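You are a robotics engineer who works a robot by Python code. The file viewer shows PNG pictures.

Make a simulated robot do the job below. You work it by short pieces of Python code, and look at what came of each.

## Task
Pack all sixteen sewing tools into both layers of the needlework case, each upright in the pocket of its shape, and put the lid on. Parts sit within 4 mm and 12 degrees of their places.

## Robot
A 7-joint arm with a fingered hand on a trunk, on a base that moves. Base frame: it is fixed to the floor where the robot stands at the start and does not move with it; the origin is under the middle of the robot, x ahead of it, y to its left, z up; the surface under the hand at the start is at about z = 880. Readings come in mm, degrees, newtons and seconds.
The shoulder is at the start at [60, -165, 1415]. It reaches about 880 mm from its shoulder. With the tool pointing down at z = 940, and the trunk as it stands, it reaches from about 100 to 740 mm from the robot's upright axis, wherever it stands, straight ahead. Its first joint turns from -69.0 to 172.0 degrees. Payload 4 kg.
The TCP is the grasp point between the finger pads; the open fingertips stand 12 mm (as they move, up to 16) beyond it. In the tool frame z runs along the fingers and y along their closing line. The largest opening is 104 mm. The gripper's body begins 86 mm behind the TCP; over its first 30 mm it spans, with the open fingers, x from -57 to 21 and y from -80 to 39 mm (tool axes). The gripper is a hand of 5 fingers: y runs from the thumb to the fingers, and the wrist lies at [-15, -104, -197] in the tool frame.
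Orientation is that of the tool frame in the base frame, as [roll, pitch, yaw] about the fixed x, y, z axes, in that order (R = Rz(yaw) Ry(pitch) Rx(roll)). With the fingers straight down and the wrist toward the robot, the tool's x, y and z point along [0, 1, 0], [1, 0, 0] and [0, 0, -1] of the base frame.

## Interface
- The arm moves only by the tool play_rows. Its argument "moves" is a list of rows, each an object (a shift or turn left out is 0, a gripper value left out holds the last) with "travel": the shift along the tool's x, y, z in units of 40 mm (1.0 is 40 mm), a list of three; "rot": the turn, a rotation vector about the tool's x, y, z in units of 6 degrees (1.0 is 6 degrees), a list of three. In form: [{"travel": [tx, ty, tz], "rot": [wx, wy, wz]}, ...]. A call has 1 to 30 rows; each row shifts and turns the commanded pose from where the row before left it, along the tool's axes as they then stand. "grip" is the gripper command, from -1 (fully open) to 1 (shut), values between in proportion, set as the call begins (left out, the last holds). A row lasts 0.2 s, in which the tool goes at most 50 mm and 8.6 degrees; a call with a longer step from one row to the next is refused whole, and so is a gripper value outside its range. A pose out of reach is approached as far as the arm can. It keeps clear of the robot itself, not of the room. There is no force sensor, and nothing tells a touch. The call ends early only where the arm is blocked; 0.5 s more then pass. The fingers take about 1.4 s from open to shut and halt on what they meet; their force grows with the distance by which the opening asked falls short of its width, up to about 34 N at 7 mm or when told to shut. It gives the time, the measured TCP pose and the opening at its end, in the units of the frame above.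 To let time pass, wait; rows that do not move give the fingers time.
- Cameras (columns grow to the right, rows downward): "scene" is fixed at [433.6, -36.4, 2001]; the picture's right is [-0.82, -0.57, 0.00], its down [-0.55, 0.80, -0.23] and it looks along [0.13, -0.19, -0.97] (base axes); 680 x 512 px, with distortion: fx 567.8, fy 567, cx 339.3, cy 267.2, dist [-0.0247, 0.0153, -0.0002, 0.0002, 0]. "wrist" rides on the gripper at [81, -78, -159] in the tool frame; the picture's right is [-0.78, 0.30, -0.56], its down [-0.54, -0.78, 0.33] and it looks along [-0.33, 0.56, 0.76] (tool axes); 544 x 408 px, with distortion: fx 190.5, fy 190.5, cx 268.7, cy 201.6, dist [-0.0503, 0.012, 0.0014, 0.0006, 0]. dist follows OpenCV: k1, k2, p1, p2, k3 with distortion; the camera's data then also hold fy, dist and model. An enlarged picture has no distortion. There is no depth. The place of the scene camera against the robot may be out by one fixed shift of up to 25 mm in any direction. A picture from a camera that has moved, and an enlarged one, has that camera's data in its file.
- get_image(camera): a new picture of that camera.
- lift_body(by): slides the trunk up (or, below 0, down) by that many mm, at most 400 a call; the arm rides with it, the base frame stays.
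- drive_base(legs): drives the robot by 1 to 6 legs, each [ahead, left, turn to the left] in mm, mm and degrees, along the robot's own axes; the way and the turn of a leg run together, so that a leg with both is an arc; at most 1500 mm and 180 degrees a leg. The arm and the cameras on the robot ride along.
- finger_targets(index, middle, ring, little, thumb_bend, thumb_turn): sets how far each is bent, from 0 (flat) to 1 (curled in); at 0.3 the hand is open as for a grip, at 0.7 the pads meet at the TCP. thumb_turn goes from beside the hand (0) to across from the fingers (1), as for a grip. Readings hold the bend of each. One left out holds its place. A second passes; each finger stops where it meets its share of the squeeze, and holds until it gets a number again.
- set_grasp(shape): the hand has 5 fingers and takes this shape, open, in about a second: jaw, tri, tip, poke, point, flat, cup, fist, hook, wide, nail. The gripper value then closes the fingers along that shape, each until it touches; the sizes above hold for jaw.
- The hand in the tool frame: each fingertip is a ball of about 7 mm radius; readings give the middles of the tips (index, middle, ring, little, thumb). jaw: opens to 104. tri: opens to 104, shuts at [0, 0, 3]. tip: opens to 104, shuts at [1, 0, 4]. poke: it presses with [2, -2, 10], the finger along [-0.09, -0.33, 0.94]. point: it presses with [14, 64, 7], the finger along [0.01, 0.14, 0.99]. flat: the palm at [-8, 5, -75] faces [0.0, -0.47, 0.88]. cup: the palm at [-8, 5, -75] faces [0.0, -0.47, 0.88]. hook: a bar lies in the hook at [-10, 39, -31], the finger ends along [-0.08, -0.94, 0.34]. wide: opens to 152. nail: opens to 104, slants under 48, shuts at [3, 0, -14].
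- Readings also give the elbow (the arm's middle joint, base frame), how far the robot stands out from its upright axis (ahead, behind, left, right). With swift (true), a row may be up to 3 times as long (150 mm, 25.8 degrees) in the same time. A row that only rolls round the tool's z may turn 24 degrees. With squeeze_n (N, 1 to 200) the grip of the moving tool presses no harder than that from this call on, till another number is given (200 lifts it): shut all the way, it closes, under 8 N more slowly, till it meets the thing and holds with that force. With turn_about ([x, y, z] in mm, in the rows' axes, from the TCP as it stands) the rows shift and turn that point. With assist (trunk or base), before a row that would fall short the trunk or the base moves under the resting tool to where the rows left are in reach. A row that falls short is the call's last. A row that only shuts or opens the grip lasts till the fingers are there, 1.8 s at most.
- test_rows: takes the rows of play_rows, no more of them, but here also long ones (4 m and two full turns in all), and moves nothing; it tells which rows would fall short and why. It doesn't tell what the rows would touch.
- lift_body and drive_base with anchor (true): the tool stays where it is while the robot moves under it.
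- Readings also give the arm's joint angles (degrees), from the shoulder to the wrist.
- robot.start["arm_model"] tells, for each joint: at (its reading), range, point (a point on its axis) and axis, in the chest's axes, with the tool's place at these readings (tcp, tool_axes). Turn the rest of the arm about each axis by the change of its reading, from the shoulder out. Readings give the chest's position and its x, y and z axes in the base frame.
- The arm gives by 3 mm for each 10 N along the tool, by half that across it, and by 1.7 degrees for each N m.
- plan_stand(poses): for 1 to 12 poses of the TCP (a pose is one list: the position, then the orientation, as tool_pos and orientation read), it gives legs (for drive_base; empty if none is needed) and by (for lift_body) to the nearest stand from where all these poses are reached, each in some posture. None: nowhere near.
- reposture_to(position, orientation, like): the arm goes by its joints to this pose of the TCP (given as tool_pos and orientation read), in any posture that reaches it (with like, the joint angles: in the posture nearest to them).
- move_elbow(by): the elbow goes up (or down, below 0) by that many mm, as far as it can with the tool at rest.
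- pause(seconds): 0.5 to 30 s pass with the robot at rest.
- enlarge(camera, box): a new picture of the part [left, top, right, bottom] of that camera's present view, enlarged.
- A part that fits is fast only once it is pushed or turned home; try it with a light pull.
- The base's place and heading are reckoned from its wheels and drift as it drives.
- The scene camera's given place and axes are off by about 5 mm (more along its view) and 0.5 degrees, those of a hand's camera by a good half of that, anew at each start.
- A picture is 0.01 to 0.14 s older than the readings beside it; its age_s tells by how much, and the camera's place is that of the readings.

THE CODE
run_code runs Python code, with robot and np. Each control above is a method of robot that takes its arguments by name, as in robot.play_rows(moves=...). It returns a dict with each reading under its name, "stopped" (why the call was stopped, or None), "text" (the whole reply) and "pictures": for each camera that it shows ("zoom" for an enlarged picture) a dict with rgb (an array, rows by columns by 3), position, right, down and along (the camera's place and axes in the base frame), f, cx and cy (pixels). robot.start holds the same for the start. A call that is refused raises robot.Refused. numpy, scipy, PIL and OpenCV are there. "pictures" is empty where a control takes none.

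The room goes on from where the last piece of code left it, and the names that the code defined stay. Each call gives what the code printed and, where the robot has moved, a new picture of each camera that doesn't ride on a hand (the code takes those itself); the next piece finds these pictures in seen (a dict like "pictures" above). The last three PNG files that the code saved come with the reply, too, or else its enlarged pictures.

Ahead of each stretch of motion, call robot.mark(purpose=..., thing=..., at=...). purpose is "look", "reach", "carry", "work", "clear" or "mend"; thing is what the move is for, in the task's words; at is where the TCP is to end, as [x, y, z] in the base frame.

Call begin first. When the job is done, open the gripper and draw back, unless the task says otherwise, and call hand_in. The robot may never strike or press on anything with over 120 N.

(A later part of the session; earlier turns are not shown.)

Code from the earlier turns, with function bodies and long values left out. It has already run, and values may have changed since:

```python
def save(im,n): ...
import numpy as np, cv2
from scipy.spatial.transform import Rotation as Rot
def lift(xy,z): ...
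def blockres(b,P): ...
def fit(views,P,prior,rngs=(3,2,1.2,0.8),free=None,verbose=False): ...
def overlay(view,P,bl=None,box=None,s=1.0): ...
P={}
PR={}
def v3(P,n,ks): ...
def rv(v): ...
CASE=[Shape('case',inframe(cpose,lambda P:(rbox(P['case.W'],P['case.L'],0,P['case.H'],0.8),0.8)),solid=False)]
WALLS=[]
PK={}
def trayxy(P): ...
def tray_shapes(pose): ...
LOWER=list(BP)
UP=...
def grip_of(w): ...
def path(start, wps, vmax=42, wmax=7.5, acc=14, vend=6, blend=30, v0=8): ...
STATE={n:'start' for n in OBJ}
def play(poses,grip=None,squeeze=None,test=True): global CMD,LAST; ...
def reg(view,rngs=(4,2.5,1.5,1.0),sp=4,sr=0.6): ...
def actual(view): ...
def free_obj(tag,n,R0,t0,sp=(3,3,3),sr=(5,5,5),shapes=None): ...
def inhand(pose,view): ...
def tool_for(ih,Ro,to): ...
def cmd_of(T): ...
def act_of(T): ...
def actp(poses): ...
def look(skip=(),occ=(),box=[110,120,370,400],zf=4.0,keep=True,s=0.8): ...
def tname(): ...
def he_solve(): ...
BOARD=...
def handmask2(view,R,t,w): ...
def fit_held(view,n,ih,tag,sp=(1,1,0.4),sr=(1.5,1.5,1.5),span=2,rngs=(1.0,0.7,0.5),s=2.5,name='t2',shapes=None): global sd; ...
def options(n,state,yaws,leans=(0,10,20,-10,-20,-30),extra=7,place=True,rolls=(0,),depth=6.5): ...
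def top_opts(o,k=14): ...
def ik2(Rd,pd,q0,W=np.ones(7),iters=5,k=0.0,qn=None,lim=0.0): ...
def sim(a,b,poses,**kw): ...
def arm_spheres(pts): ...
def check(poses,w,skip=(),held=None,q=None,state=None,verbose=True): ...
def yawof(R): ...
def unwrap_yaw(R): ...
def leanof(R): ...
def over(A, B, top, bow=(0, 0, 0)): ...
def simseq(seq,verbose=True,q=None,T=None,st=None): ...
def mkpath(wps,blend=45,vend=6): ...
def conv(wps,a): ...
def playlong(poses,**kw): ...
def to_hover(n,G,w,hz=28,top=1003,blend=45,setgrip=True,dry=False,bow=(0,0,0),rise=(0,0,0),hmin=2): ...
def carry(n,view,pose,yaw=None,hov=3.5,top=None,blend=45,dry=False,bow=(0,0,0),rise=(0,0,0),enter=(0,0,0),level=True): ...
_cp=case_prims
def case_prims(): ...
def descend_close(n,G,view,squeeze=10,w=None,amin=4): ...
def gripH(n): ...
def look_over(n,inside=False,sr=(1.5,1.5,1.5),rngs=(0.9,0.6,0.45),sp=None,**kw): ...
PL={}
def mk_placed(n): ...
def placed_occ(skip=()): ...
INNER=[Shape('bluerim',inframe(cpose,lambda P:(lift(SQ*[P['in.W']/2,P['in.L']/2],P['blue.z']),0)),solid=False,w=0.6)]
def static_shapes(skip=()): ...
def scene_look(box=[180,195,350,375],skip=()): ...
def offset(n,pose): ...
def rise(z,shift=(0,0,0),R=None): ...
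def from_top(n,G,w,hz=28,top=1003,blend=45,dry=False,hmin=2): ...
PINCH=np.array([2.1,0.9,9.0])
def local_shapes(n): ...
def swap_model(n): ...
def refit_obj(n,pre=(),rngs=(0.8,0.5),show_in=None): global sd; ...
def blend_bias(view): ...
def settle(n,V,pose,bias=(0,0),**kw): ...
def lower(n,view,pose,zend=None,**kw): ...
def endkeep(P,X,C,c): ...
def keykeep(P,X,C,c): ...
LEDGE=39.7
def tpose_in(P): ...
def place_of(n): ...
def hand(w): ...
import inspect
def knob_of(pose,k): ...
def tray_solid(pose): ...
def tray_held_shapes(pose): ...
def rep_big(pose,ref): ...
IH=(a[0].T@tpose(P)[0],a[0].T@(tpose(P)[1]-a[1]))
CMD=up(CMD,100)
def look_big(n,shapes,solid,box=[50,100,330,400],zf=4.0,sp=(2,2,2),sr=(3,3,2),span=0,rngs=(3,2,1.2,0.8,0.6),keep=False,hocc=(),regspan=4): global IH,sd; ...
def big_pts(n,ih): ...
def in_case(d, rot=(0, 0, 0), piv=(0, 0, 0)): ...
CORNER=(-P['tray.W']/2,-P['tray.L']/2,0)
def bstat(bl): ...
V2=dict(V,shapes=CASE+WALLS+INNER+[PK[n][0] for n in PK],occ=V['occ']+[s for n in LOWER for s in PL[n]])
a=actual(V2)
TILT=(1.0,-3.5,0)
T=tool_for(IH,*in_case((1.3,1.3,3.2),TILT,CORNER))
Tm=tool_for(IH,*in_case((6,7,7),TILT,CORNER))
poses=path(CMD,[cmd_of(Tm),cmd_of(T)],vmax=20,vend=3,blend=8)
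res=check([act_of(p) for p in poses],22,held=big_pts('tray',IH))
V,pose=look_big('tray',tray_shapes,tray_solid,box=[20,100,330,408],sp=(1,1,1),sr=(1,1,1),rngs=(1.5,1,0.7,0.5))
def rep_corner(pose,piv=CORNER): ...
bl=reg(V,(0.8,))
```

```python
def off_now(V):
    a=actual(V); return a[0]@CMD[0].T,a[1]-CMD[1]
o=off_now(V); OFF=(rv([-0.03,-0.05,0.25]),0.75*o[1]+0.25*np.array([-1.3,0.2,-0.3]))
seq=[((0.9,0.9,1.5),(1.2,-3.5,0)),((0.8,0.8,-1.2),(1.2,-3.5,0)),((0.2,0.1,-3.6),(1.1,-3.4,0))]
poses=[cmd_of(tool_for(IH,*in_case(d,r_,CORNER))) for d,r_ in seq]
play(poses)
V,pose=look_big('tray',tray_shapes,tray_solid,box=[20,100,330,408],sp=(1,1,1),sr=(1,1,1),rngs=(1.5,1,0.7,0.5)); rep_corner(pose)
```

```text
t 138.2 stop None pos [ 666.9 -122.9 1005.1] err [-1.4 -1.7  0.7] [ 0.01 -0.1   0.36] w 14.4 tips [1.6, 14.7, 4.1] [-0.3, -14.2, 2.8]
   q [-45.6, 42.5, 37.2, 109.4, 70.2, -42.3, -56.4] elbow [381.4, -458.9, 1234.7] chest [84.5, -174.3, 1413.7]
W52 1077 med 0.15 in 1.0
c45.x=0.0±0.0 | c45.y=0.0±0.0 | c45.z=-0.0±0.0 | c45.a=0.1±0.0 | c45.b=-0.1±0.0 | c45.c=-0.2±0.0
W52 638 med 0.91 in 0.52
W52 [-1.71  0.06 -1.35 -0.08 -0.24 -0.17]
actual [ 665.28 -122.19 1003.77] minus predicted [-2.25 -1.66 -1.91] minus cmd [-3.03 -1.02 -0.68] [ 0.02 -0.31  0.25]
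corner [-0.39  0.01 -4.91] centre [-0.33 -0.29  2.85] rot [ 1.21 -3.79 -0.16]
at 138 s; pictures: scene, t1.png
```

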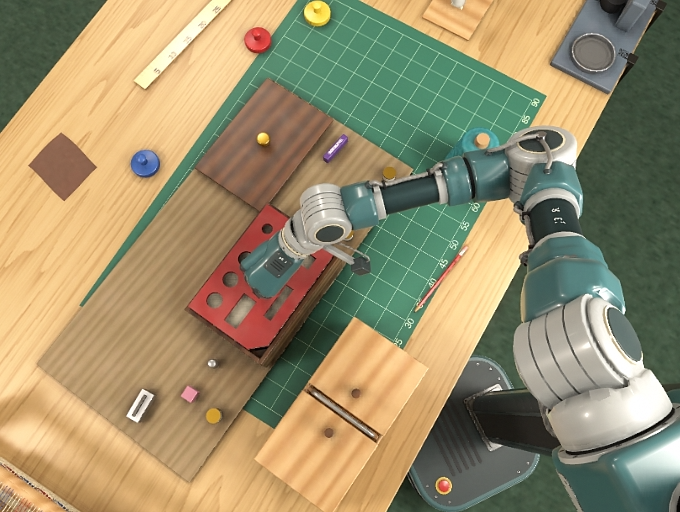

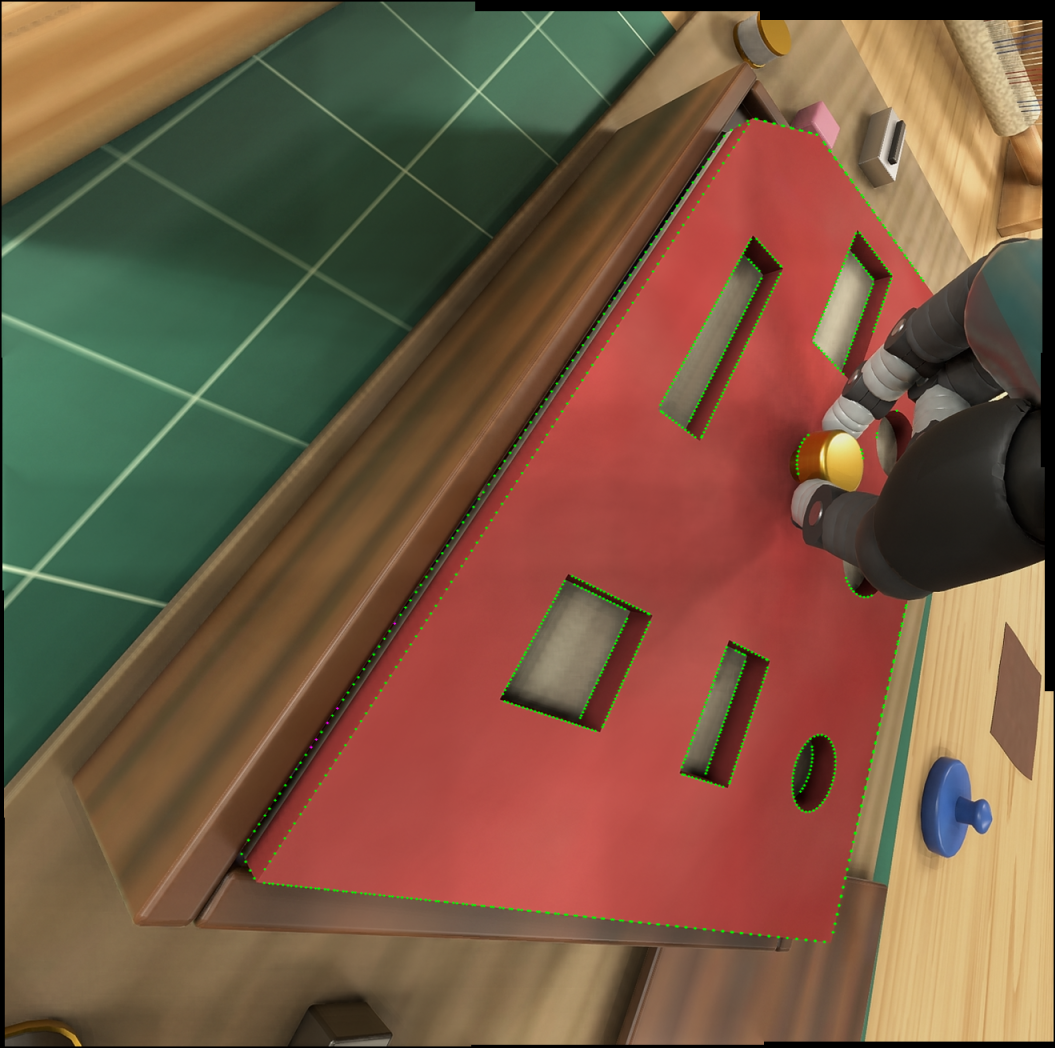

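```python
def mreg(v,rngs=(2,1.4,1,0.8),guess=None,n=5):
    nm=v['name']; best=None; import io,contextlib
    rng=np.random.default_rng(0); cur=v3(P,nm,'xyzabc').copy()
    inits=[cur,np.zeros(6)]+([np.array(guess)] if guess is not None else [])+[np.r_[rng.normal(0,1.2,3)+(0 if guess is None else np.array(guess)[:3]),0,0,0] for i in range(n-2)]
    for x in inits:
        for k,x_ in zip('xyzabc',x): P[nm+'.'+k]=x_
        with contextlib.redirect_stdout(io.StringIO()): bl=reg(v,rngs)
        r=np.concatenate([np.abs(blockres(b,P)) for b in bl]); s=np.mean(np.minimum(r,1.0))
        if best is None or s<best[0]: best=(s,v3(P,nm,'xyzabc').copy(),np.median(r))
        if best[2]<0.22: break
    for k,x_ in zip('xyzabc',best[1]): P[nm+'.'+k]=x_
    return reg(v,(0.8,))
bl=mreg(V,guess=v3(P,'W51','xyzabc')); bstat(bl)
def pose_now(V):
    a=actual(V); Ro,to=a[0]@IH[0],a[0]@IH[1]+a[1]; return lambda P:(Ro,to)
pose=pose_now(V); rep_corner(pose); o=off_now(V); print(o[1],np.degrees(Rot.from_matrix(o[0]).as_rotvec()))
save(overlay(V,P,bl),'t2')
```

```text
W52 655 med 0.23 in 0.84
W52 [-1.01  0.21 -0.96 -0.16 -0.25 -0.06]
case:173:-0.10/0.17 casein:105:-0.29/0.70 board:171:+0.11/0.13 btn:19:+0.28/0.28 white:30:+0.01/0.32 lev:24:+0.21/0.21 pink:13:-0.02/0.04 spA_bot:14:-0.74/0.90 spA_thr:11:-0.25/1.13 spC_top:19:+0.30/0.30 spC_bot:10:-0.15/0.15 spC_thr:16:+0.35/0.52 lid:50:-0.01/0.17
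corner [ 0.42  0.05 -4.46] centre [ 0.26 -0.08  3.15] rot [ 1.14 -3.8  -0.05]
[-2.45574404 -0.76635497 -0.36302611] [-0.05866266 -0.32775383  0.36196194]
at 138 s; pictures: t2.png
```

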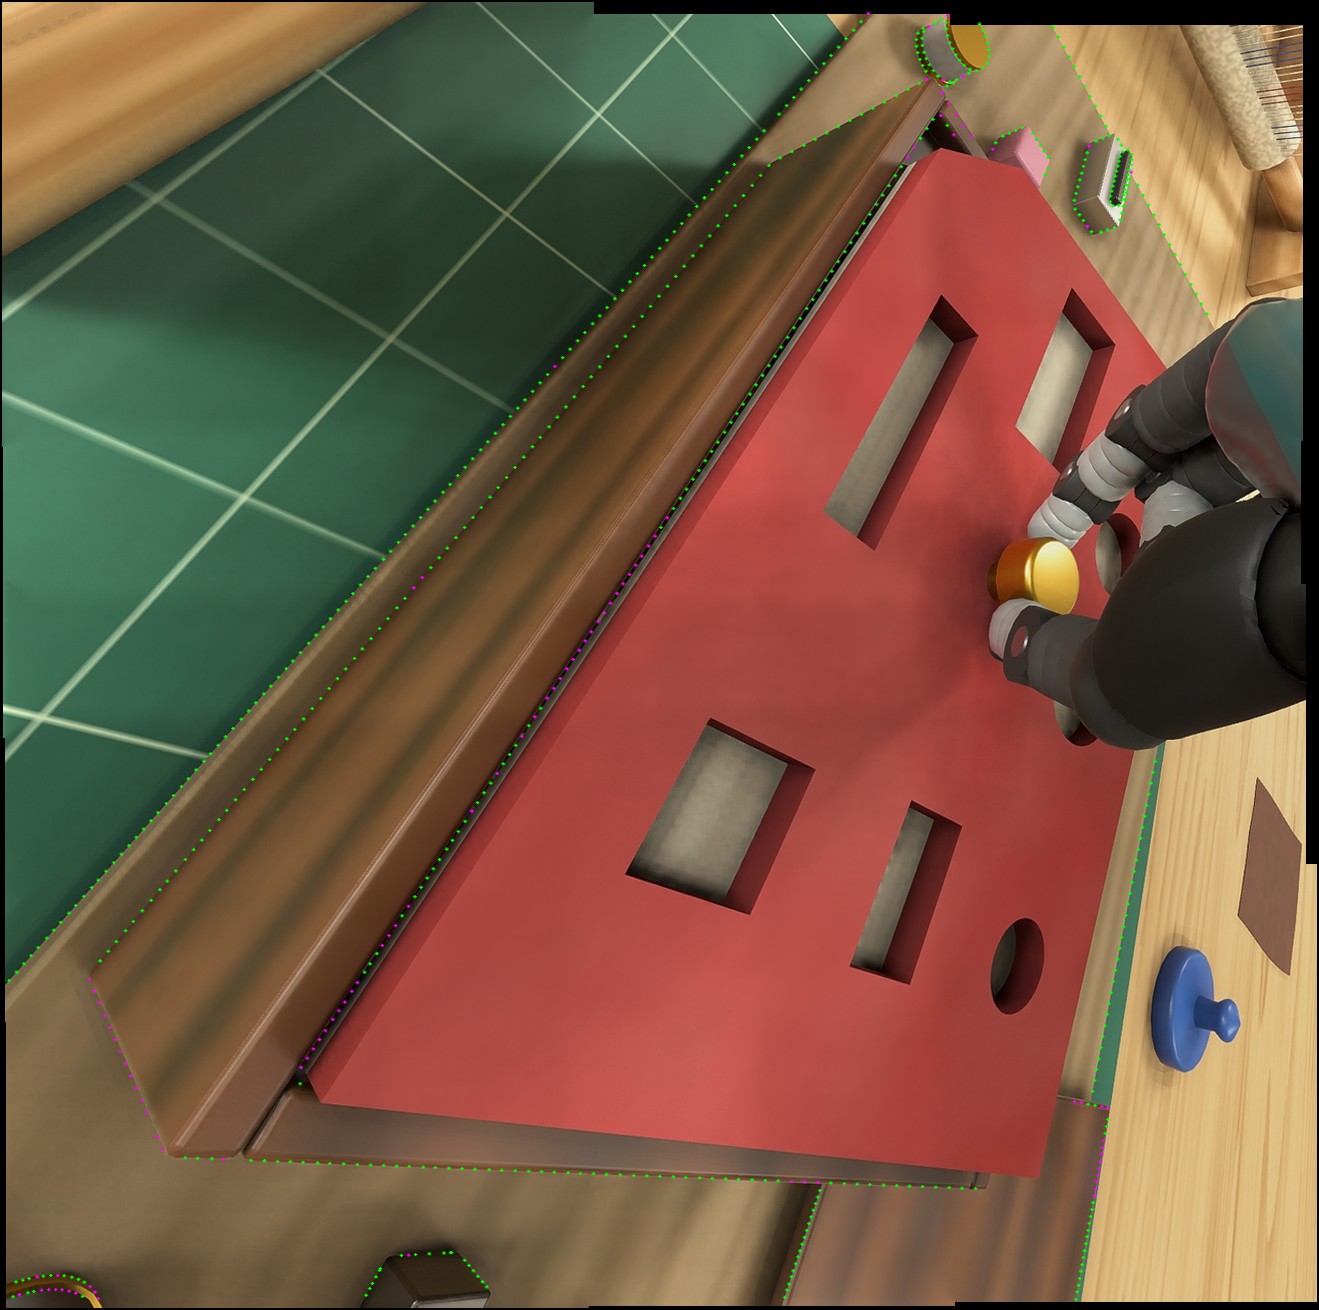

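```python
OFF=(rv([-0.03,-0.18,0.32]),np.array([-2.45,-0.85,-0.2]))
seq=[((-0.3,-0.45,-5.0),(1.05,-3.5,0)),((-0.4,-0.45,-6.1),(0.7,-3.0,0)),((-0.45,-0.4,-7.2),(0.4,-2.3,0)),((-0.4,-0.3,-8.2),(0.1,-1.4,0)),((-0.1,-0.1,-10),(0,-0.5,0)),((0,0,-13),(0,0,0))]
poses=[cmd_of(tool_for(IH,*in_case(d,r_,CORNER))) for d,r_ in seq]
play(poses)
V,pose=look_big('tray',tray_shapes,tray_solid,box=[20,100,330,408],sp=(1,1,1),sr=(2,2,1),rngs=(3,1.5,1,0.7,0.5),hocc=WALLS,regspan=0)
bl=mreg(V,guess=v3(P,'W51','xyzabc')); pose=pose_now(V); rep_corner(pose); o=off_now(V); print(o[1],np.degrees(Rot.from_matrix(o[0]).as_rotvec()))
```

```text
t 140.0 stop None pos [ 669.4 -120.6  989.5] err [-0.9 -0.3  1.1] [ 0.02 -0.24  0.31] w 14.4 tips [1.6, 14.7, 4.1] [-0.3, -14.2, 2.8]
   q [-43.4, 44.8, 34.5, 105.5, 72.5, -43.7, -56.3] elbow [396.1, -450.7, 1234.2] chest [84.1, -174.4, 1413.7]
W53 554 med 0.71 in 0.59
c46.x=0.0±0.1 | c46.y=0.2±0.0 | c46.z=0.5±0.1 | c46.a=-0.2±0.1 | c46.b=-2.3±0.1 | c46.c=-0.0±0.0
W53 643 med 0.25 in 0.91
W53 [-0.76  0.64 -1.04 -0.05 -0.07 -0.14]
actual [ 668.37 -120.12  988.68] minus predicted [-1.45 -0.56 -1.05] minus cmd [-1.97  0.17  0.28] [-0.07 -0.49  0.31]
W53 644 med 0.24 in 0.9
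W53 [-0.71 -0.3  -1.14  0.01 -0.07 -0.1 ]
corner [  1.04   0.51 -15.29] centre [  0.96   0.52 -12.06] rot [-0.16 -2.57  0.01]
[-1.97153341 -0.55516799  0.26688111] [ 4.79341359e-04 -4.87081570e-01  3.45069818e-01]
at 140 s; pictures: scene, t1.png
```

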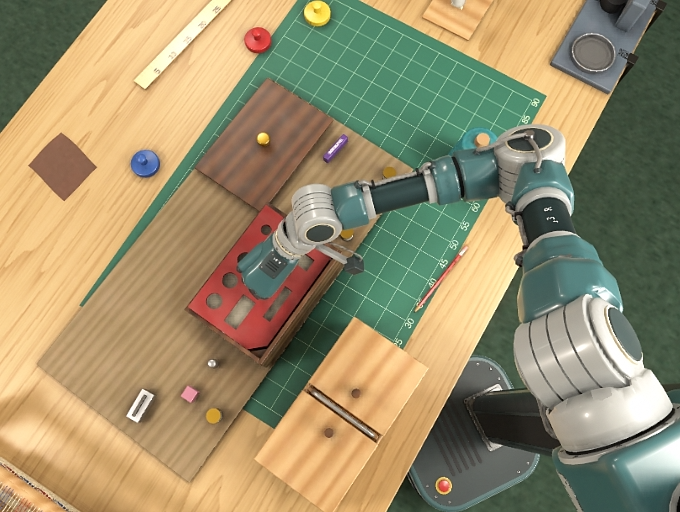

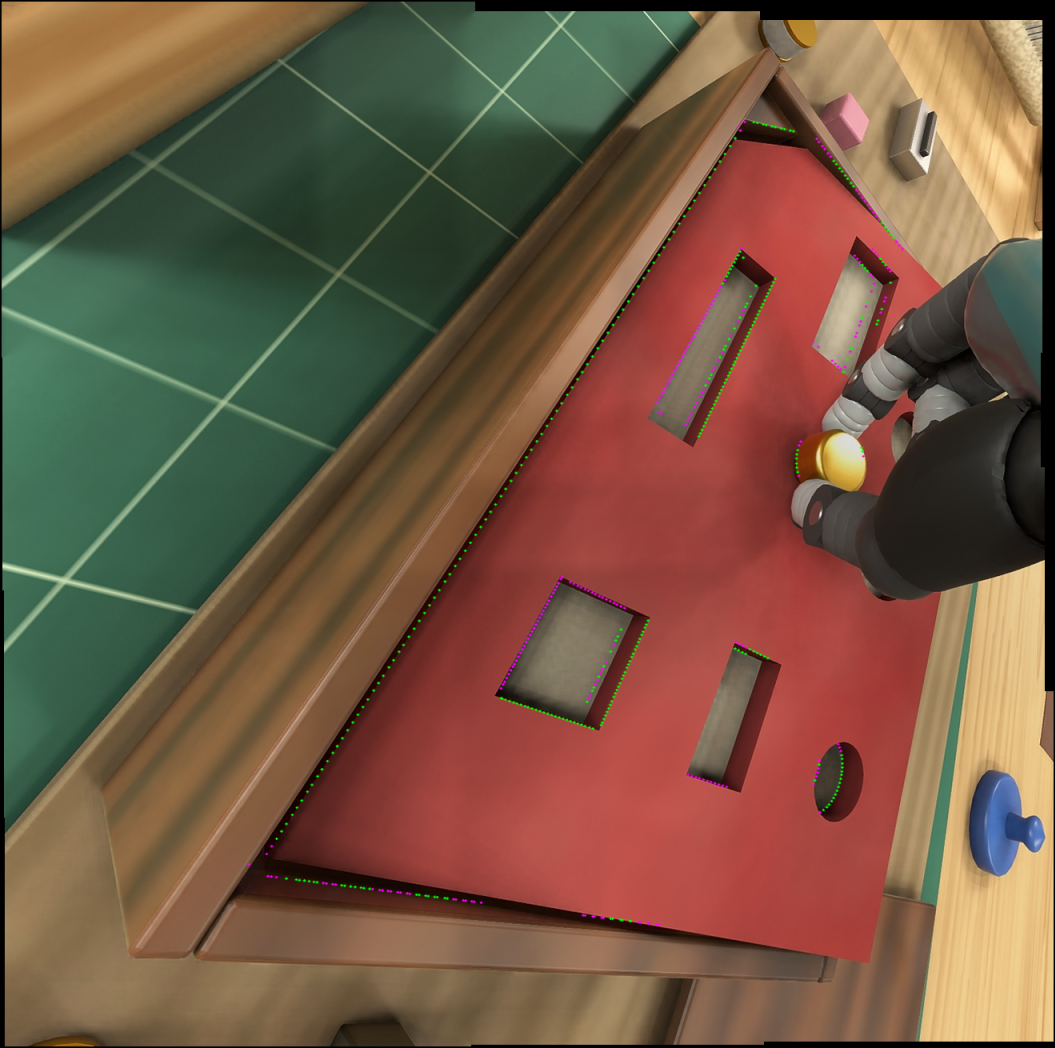

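```python
IHb=IH
def refit_big(v,n,shapes,ih,inits,sp=(2,2,2),sr=(3,3,2),rngs=(3,2,1.2,0.8,0.6),hocc=()):
    import io,contextlib
    Ra,ta=actual(v); best=None
    for x in inits:
        tag=tname(); Ro,to=Ra@ih[0],Ra@ih[1]+ta; piv=Ra@PINCH+ta; Q=rv(x)
        pose,shp=free_obj(tag,n,Q@Ro,piv+Q@(to-piv),sp,sr,shapes)
        Vo=dict(v,shapes=shp,step=5,occ=list(hocc),mask=handmask2(v,Ra,ta,v['r']['gripper_width']+2)|v['mask'])
        with contextlib.redirect_stdout(io.StringIO()): bl,sd_=fit([Vo],P,PR,rngs=rngs,free=lambda k:k.startswith(tag+'.'))
        r=np.concatenate([np.abs(blockres(b,P)) for b in bl]); s=(r<0.6).sum(); print(x,len(r),s,np.median(r).round(2))
        if best is None or s>best[0]: best=(s,pose,Vo,bl)
    save(overlay(best[2],P,best[3]),'t1'); return best[1]
pose=refit_big(V,'tray',tray_shapes,IHb,[(0,b,0) for b in (-4,-6,-8)],hocc=WALLS); rep_corner(pose)
Ro,to=pose(P); Rc,tc=in_case((0,0,0)); print((Rc.T@(Ro@lift(trayxy(P),0).T+(to-tc)[:,None])).T.round(2)); print('inner half',P['case.W']/2-P['case.w'],P['case.L']/2-P['case.w'])
```

```text
(0, -4, 0) 966 958 0.14
(0, -6, 0) 966 958 0.14
(0, -8, 0) 966 958 0.14
corner [  6.45   0.28 -25.18] centre [  5.32   0.28 -11.85] rot [-0.06 -9.78 -0.01]
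[[  83.3   119.42    1.47]
 [  83.25 -118.87    1.71]
 [ -72.66 -118.86  -25.18]
 [ -72.61   93.37  -25.39]
 [ -46.92  119.43  -20.99]]
inner half 80.26936772591782 119.99597944940106
at 140 s; pictures: t1.png
```

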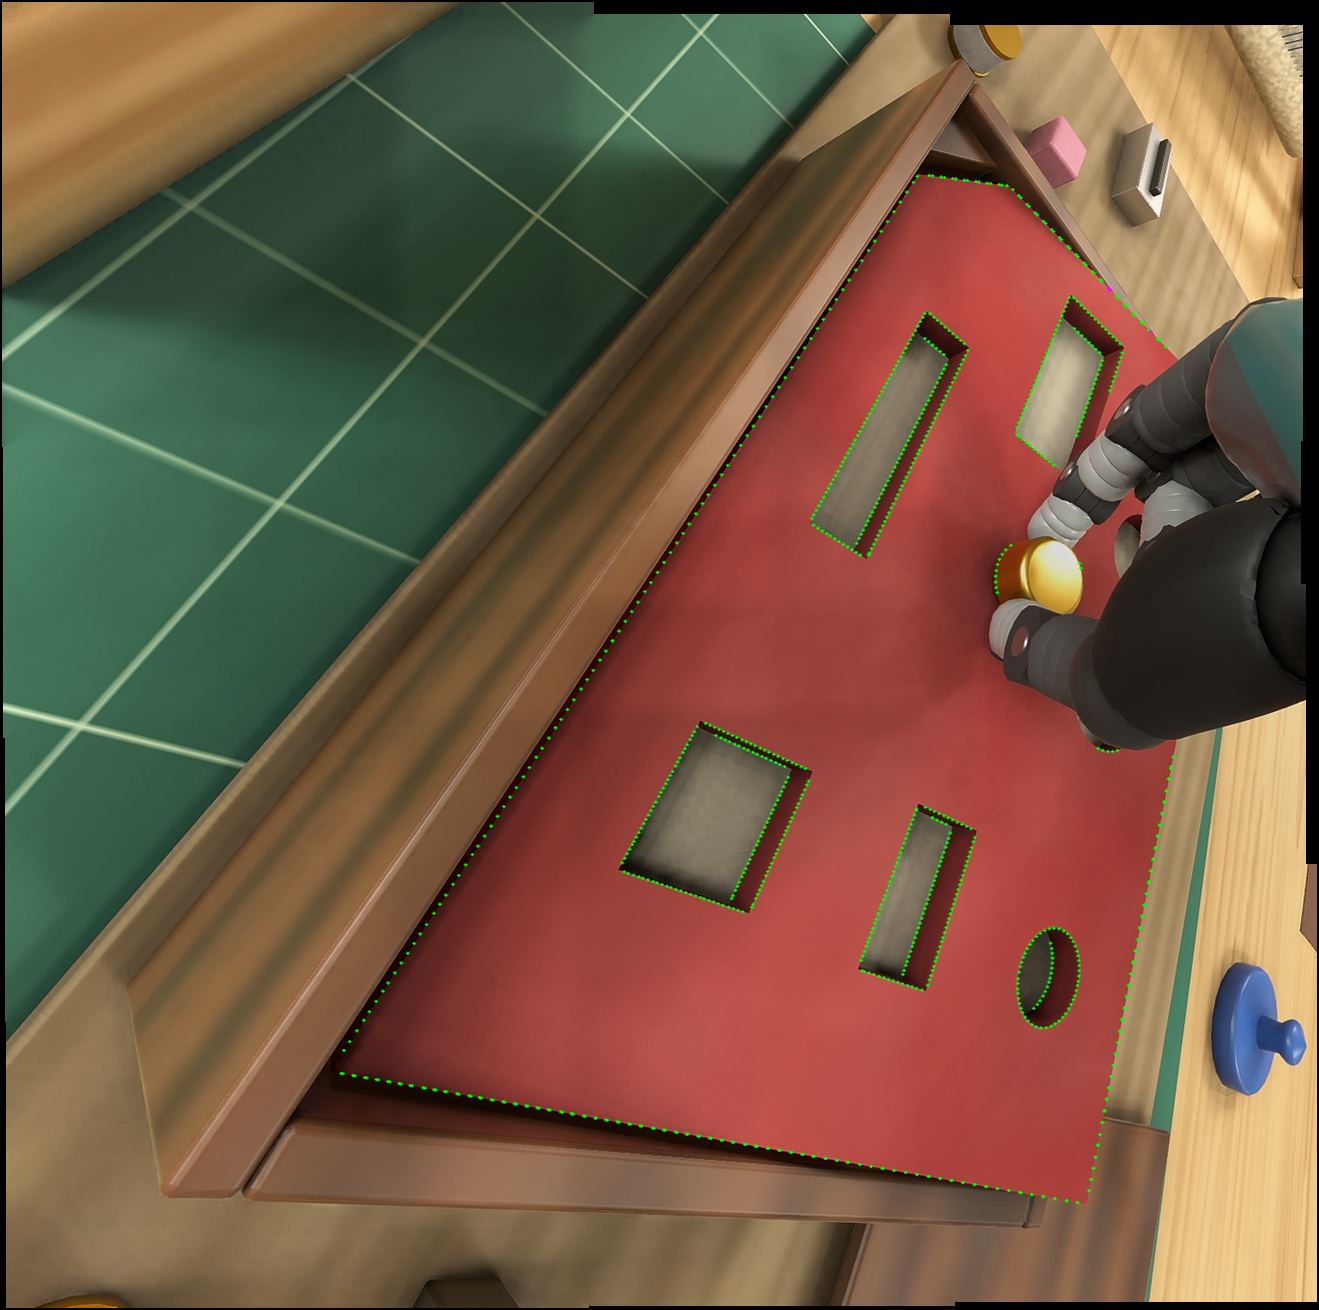

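```python
IH=inhand(pose,V); OFF=off_now(V); MID=(0,0,P['tray.H']/2)
def mid_pose(x,y,z,b,a_=0): return in_case((x,y,z-MID[2]),(a_,b,0),MID)
Ro,to=pose(P); print(in_case((0,0,0))[0].T@(Ro@np.array(MID)+to-in_case((0,0,0))[1]))
seq=[(1.5,0.15,-4.7,-9.8),(-1.1,0.05,-4.7,-9.8),(-1.3,0,-5.8,-9.8),(-1.3,0,-8.0,-9.8),(-0.9,0,-11,-9.4)]
poses=[cmd_of(tool_for(IH,*mid_pose(*s))) for s in seq]
robot.mark(purpose='mend',thing='upper tray',at=act_of(poses[-1])[1].round().tolist())
play(poses)
V,pose=look_big('tray',tray_shapes,tray_solid,box=[20,100,330,408],sp=(1,1,1),sr=(3,3,1),rngs=(4,3,1.5,1,0.7,0.5),hocc=WALLS,regspan=0)
bl=mreg(V,guess=v3(P,'W53','xyzabc')); pose=pose_now(V); rep_corner(pose,MID); o=off_now(V); print(o[1],np.degrees(Rot.from_matrix(o[0]).as_rotvec()))
def rep_pts(pose):
    Ro,to=pose(P); Rc,tc=in_case((0,0,0)); print((Rc.T@(Ro@lift(trayxy(P),0).T+(to-tc)[:,None])).T.round(2))
rep_pts(pose)
```

```text
[ 4.14468655  0.28804001 -5.03005955]
t 141.2 stop None pos [ 665.9 -121.   982.7] err [ 0.4 -0.3  0.2] [ 0.25 -0.32  0.09] w 14.3 tips [1.6, 14.7, 4.1] [-0.3, -14.2, 2.8]
   q [-43.4, 44.0, 34.0, 105.3, 72.7, -43.0, -57.0] elbow [389.7, -448.6, 1227.4] chest [85.4, -175.4, 1413.7]
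W54 565 med 1.04 in 0.49
c50.x=-1.0±0.1 | c50.y=-0.1±0.0 | c50.z=1.1±0.1 | c50.a=-1.1±0.1 | c50.b=3.6±0.1 | c50.c=-0.0±0.0
W54 612 med 0.45 in 0.75
W54 [ 0.42  1.    1.83 -0.36 -0.04 -0.07]
actual [ 665.45 -120.62  983.09] minus predicted [ 0.51 -0.67 -0.74] minus cmd [-0.03  0.05  0.62] [ 0.04 -0.43  0.12]
W54 687 med 0.31 in 0.88
W54 [ 0.46  0.37  1.28 -0.3  -0.08 -0.01]
corner [  0.09   0.13 -16.87] centre [  0.79   0.02 -16.83] rot [-0.94 -5.77 -0.12]
[ 0.03050176 -0.30865853  0.26854771] [ 0.10586235 -0.4767901   0.17561917]
[[  79.84  119.04  -10.8 ]
 [  79.13 -119.22   -6.94]
 [ -78.27 -119.    -22.86]
 [ -77.64   93.2   -26.29]
 [ -51.63  119.22  -24.1 ]]
at 141 s; pictures: scene, t1.png
```

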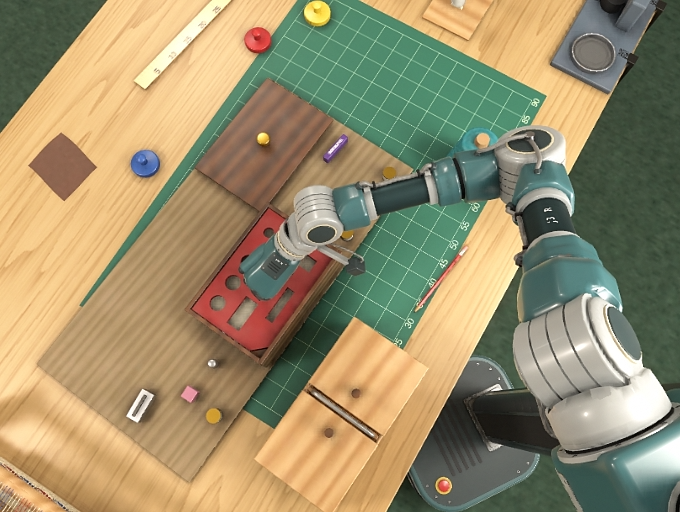

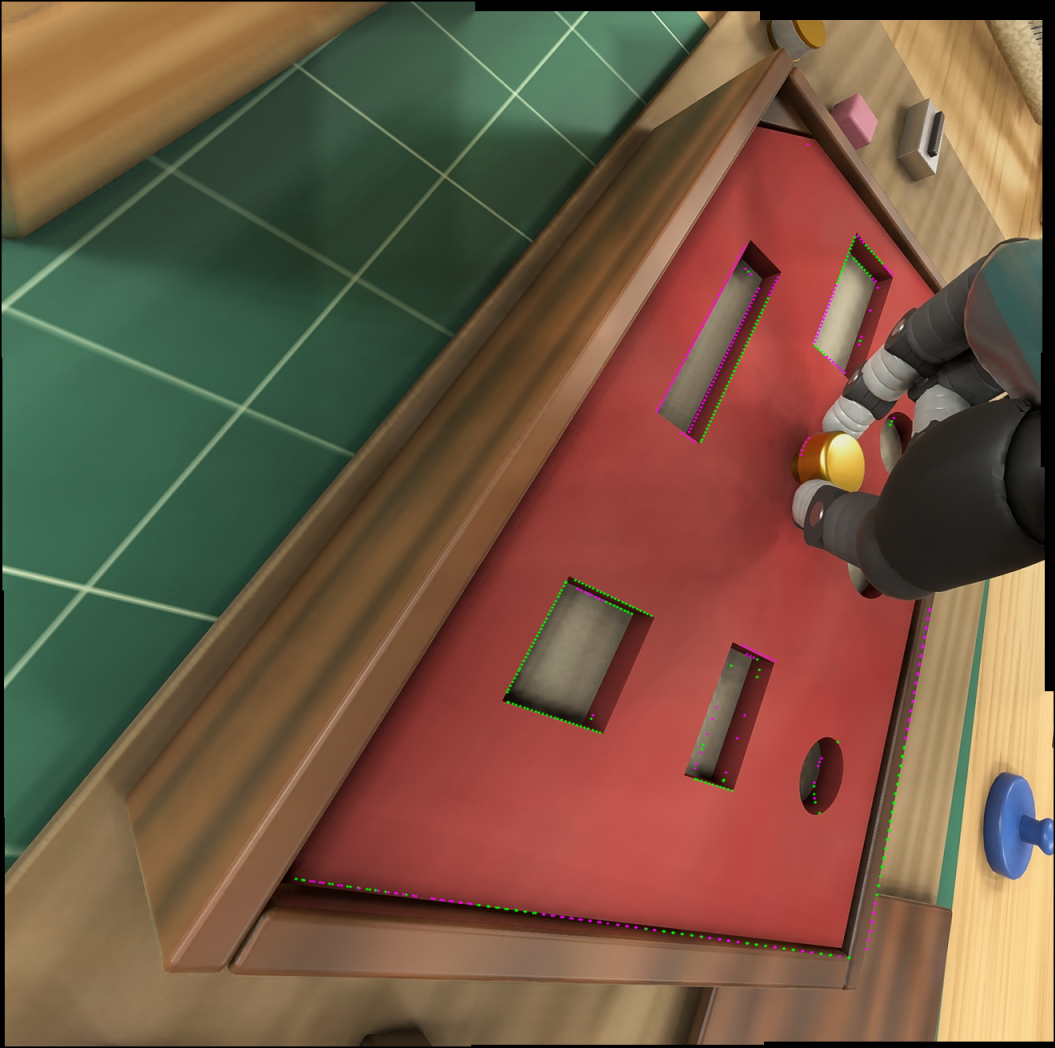

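```python
pose=refit_big(V,'tray',tray_shapes,IH,[(0.7,b,0) for b in (2,4,6)],hocc=WALLS); rep_corner(pose,MID); rep_pts(pose)
IH=inhand(pose,V); print('knob grip pt in tool',IH[0]@np.array([P['tk.u'],P['tk.v'],P['tk.H']-6.5])+IH[1]); print(LEDGE)
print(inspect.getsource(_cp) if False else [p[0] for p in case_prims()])
```

```text
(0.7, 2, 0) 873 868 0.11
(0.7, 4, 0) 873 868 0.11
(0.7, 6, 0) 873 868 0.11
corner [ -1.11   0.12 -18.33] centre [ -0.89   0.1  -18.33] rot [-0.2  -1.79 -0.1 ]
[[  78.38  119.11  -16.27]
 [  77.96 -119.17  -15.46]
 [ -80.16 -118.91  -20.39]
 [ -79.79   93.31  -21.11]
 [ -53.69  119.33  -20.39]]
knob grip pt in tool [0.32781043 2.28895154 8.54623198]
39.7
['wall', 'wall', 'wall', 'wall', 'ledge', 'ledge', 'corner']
at 141 s; pictures: t1.png
```

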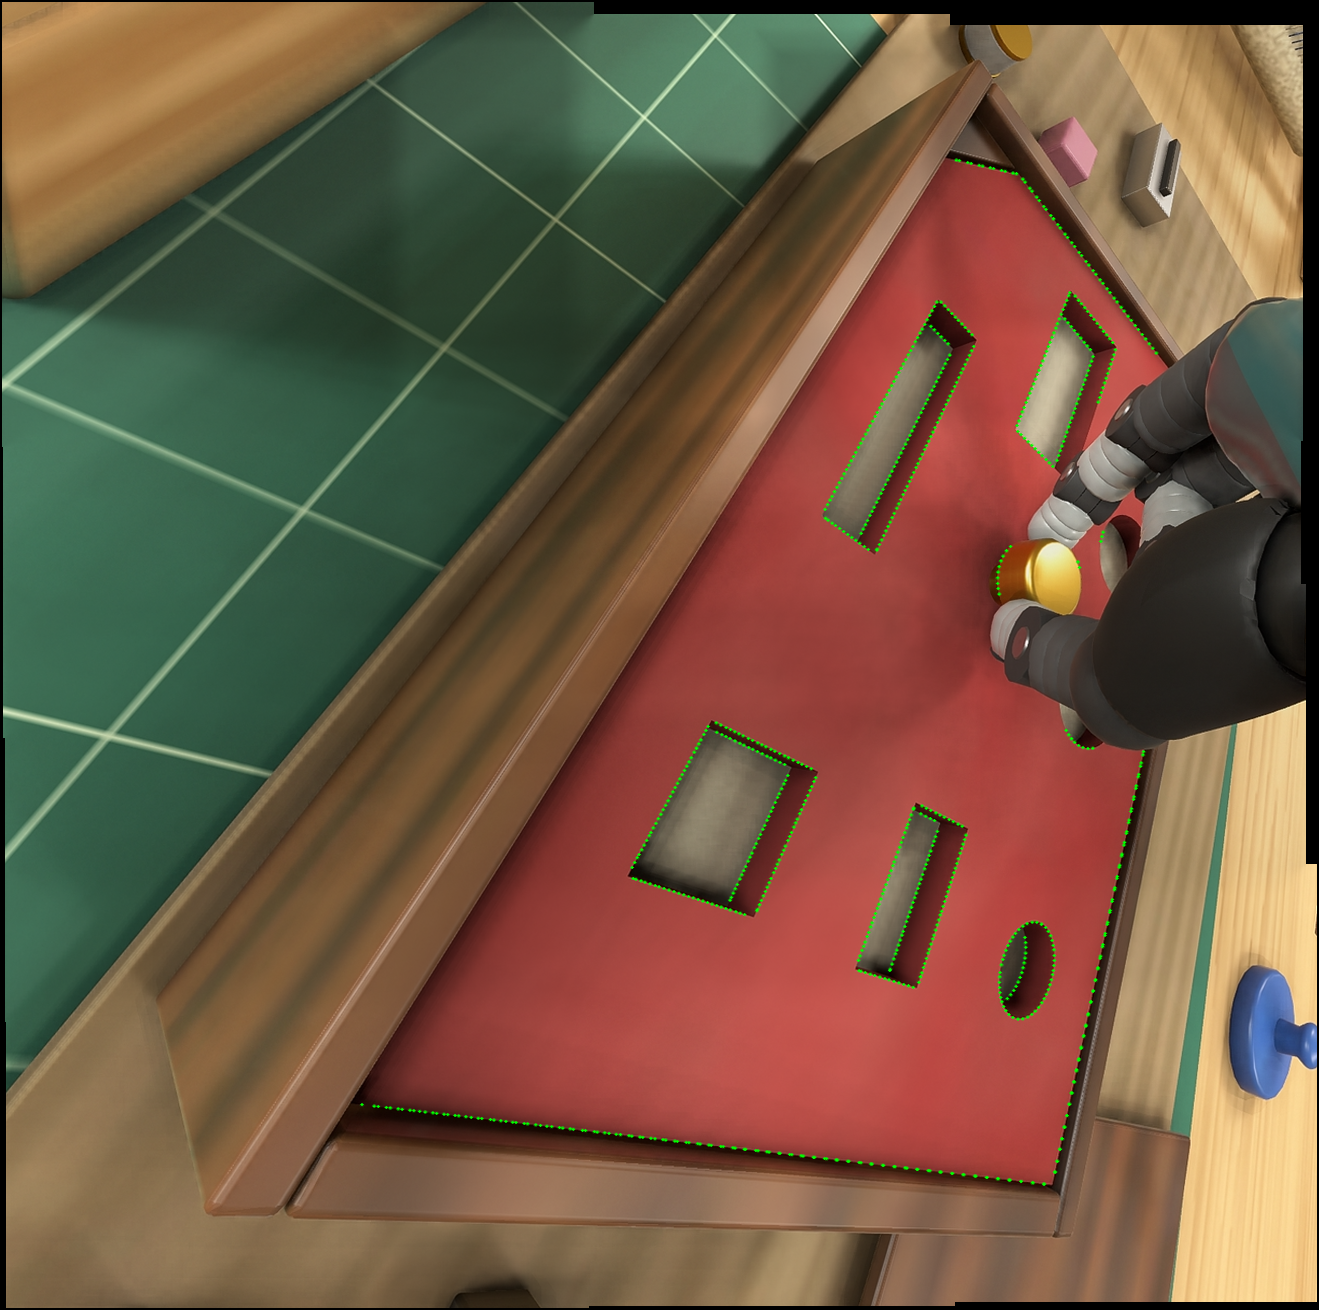

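```python
OFF=(rv([0.03,-0.35,0.25]),np.array([-1.8,-0.45,0.2]))
seq=[(0.0,0,-12.0,-1.4),(0.1,0,-15.5,-0.8),(0.1,0,-21,-0.3),(0.1,0,-26.5,0),(0.1,0,-30.5,0),(0.1,0,-33.2,0),(0.1,0,-34.9,0)]
poses=[cmd_of(tool_for(IH,*mid_pose(*s))) for s in seq]; print(poses[0][1]-CMD[1])
res=check([act_of(p) for p in poses],22); assert res[0][0]>5 and res[1][0]>8
robot.mark(purpose='carry',thing='upper tray',at=act_of(poses[-1])[1].round().tolist())
play(poses)
V,pose=look_big('tray',tray_shapes,tray_solid,box=[20,60,330,408],sp=(1,1,1),sr=(3,3,1),rngs=(4,3,1.5,1,0.7,0.5),hocc=WALLS,regspan=3)
bl=mreg(V,guess=v3(P,'W53','xyzabc')); bstat(bl); pose=pose_now(V); rep_corner(pose,MID); o=off_now(V); print(o[1],np.degrees(Rot.from_matrix(o[0]).as_rotvec())); rep_pts(pose)
```

```text
[ 3.12997284 -0.06704386 -0.51063416]
n=7 hand (27.2, 'chalk', 6) arm (133.6, 'wall', 6) held  jm 23 ikerr 0.0 q [-40.  45.  30. 100.  76. -42. -61.] elbow [ 398. -445. 1223.]
t 142.8 stop None pos [ 668.4 -121.2  960.3] err [-1.  -0.5  1.2] [ 0.   -0.39  0.06] w 14.4 tips [1.6, 14.7, 4.1] [-0.3, -14.2, 2.8]
   q [-40.9, 44.3, 30.8, 100.8, 75.3, -42.2, -60.4] elbow [395.4, -447.0, 1225.3] chest [85.6, -174.1, 1414.7]
W55 853 med 0.11 in 1.0
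c54.x=-0.6±0.0 | c54.y=-0.0±0.0 | c54.z=-0.1±0.0 | c54.a=0.0±0.0 | c54.b=0.1±0.0 | c54.c=-0.1±0.0
W55 722 med 0.45 in 0.78
W55 [ 0.69 -0.32 -0.2  -0.13  0.13 -0.06]
actual [ 668.53 -121.49  960.2 ] minus predicted [-0.45 -1.4  -0.33] minus cmd [-0.86 -0.76  1.07] [-0.07 -0.41  0.21]
W55 753 med 0.28 in 0.78
W55 [ 0.38 -0.91 -0.69 -0.06  0.04 -0.05]
case:224:-0.15/0.44 casein:208:-0.79/1.05 board:194:+0.12/0.14 white:26:-0.24/0.38 lev:24:+0.03/0.17 pink:11:+0.03/0.09 spC_top:24:+0.22/0.24 spC_bot:6:-0.10/0.17 spC_thr:7:+0.20/0.20 lid:29:+0.17/0.22
corner [  0.38  -0.76 -41.29] centre [  0.38  -0.76 -41.29] rot [-0.01 -0.02 -0.13]
[-0.97962508 -1.17975279  0.87417505] [-0.00351482 -0.50820327  0.21944157]
[[  79.75  118.2   -41.28]
 [  79.21 -120.09  -41.25]
 [ -78.99 -119.73  -41.31]
 [ -78.51   92.5   -41.34]
 [ -52.39  118.5   -41.33]]
at 143 s; pictures: scene, t1.png
```

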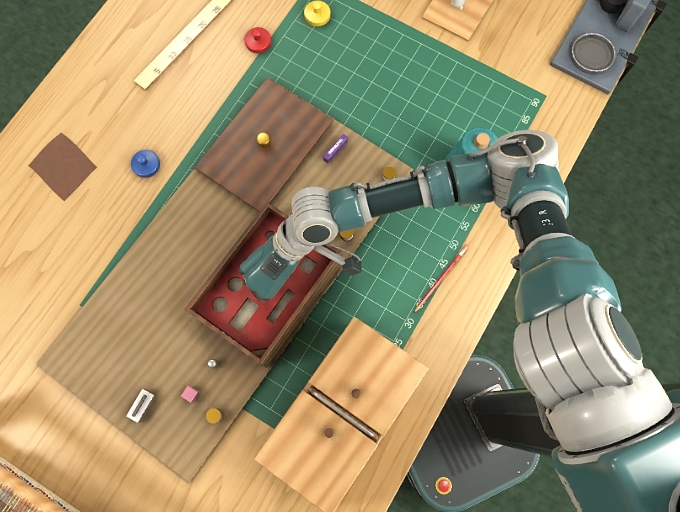

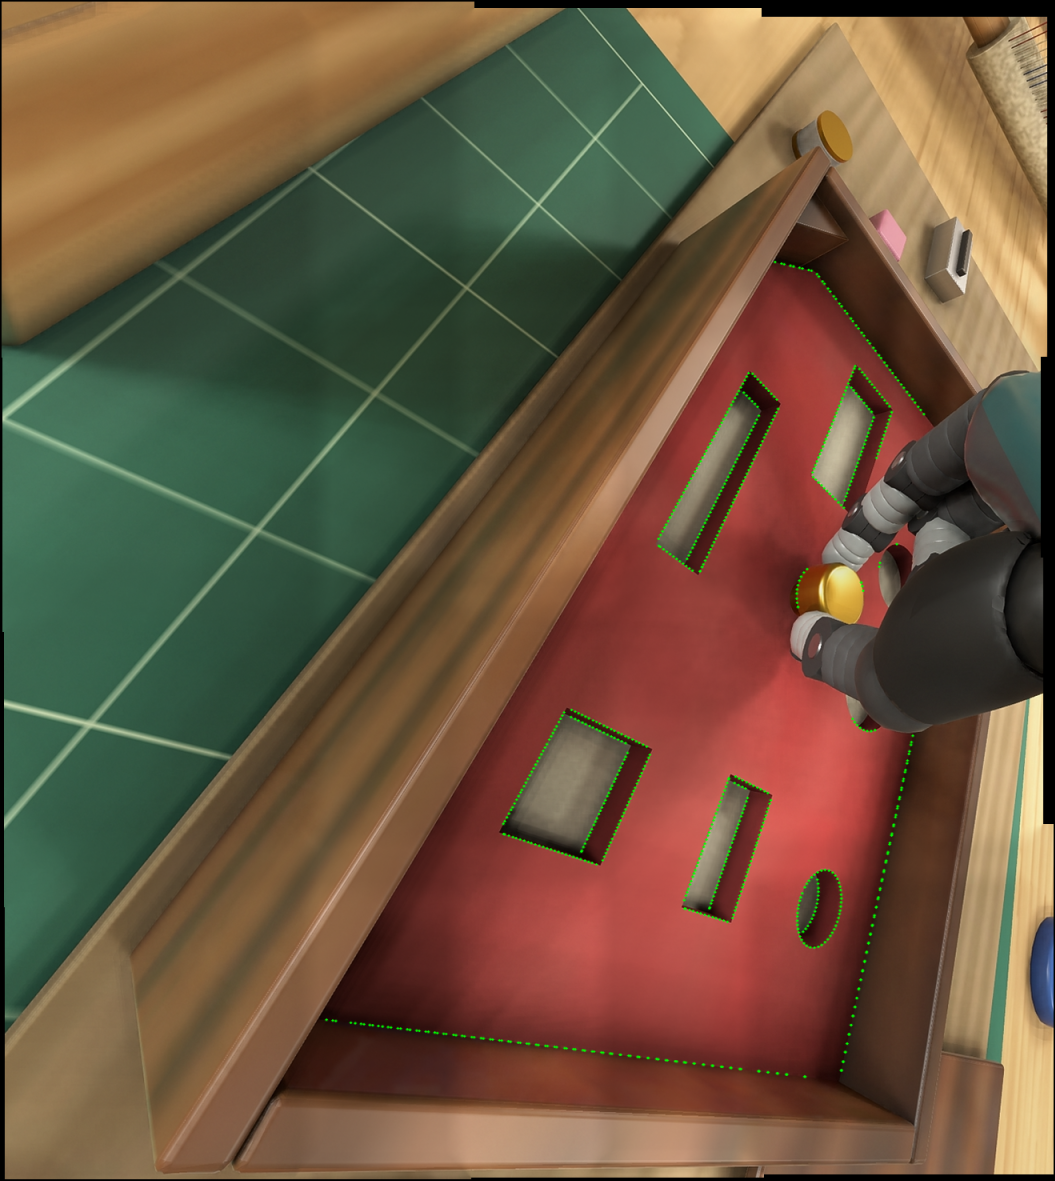

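```python
robot.mark(purpose='clear',thing='upper tray',at=actp([CMD])[0][1].round().tolist())
res=check([act_of(CMD)],41); assert res[0][0]>5
play([CMD],grip=grip_of(41),test=False); STATE['tray']='placed'
TIN=tray_shapes(tpose_in)
print([s.name for s in TIN])
def tray_in_shapes():
    filled={'pb'+UP[n] for n in UP if STATE[n]=='placed'}
    return [s for s in TIN[1:] if s.name not in filled]
P['trin.x'],P['trin.y'],P['trin.z'],P['trin.t']=0.39,-0.76,0.39,P['case.t']-0.13
V=look(zf=4.0,box=[20,60,330,408],keep=False); bl=mreg(V,guess=v3(P,'W55','xyzabc')); bstat(bl); save(overlay(V,P,bl),'t1')
```

```text
n=1 hand (27.3, 'chalk', 0) arm (133.6, 'wall', 0) held  jm 25 ikerr 0.0 q [-41.  44.  30. 100.  76. -42. -62.] elbow [ 398. -444. 1224.]
t 144.7 stop None pos [ 668.2 -122.   958.8] err [-1.2 -1.3 -0.3] [ 0.   -0.39  0.06] w 39.6 tips [1.1, 28.6, 3.8] [-0.1, -27.3, 3.1]
   q [-40.8, 44.2, 30.7, 100.6, 75.3, -42.1, -60.5] elbow [395.4, -447.0, 1225.3] chest [85.5, -174.1, 1414.6]
['tray', 'traytop', 'tk', 'psp1', 'pbsp1', 'psp2', 'pbsp2', 'psp3', 'pbsp3', 'pthimble', 'pbthimble', 'pwhite', 'pbwhite', 'pbtn', 'pbbtn', 'ppink', 'pbpink', 'pbodkins', 'pbbodkins']
W56 1271 med 0.26 in 0.81
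W56 [ 0.36  0.35 -0.3  -0.04 -0.   -0.09]
actual [ 668.29 -121.9   958.97] minus predicted [-0.68 -1.82 -1.55] minus cmd [-1.09 -1.17 -0.16] [-0.02 -0.46  0.21]
W56 1273 med 0.24 in 0.8
W56 [ 0.33  0.36 -0.25 -0.05 -0.   -0.1 ]
case:208:-0.25/0.43 casein:220:-1.15/1.56 board:192:+0.26/0.27 white:26:-0.16/0.30 lev:24:+0.10/0.18 pink:11:+0.20/0.20 spC_top:24:+0.21/0.21 spC_bot:6:-0.13/0.13 spC_thr:7:+0.02/0.17 traytop:58:-0.10/0.22 tk:25:-0.05/0.56 psp2:6:+0.27/0.27 pthimble:35:+0.02/0.11 pbthimble:11:+0.03/0.06 pwhite:46:-0.04/0.06 pbwhite:20:-0.11/0.11 pbtn:64:-0.03/0.06 pbbtn:27:-0.14/0.14 ppink:80:-0.01/0.06 pbpink:34:-0.13/0.13 pbodkins:85:-0.06/0.07 pbbodkins:35:-0.17/0.17 lid:29:+0.53/0.57
at 145 s; pictures: scene, t1.png
```

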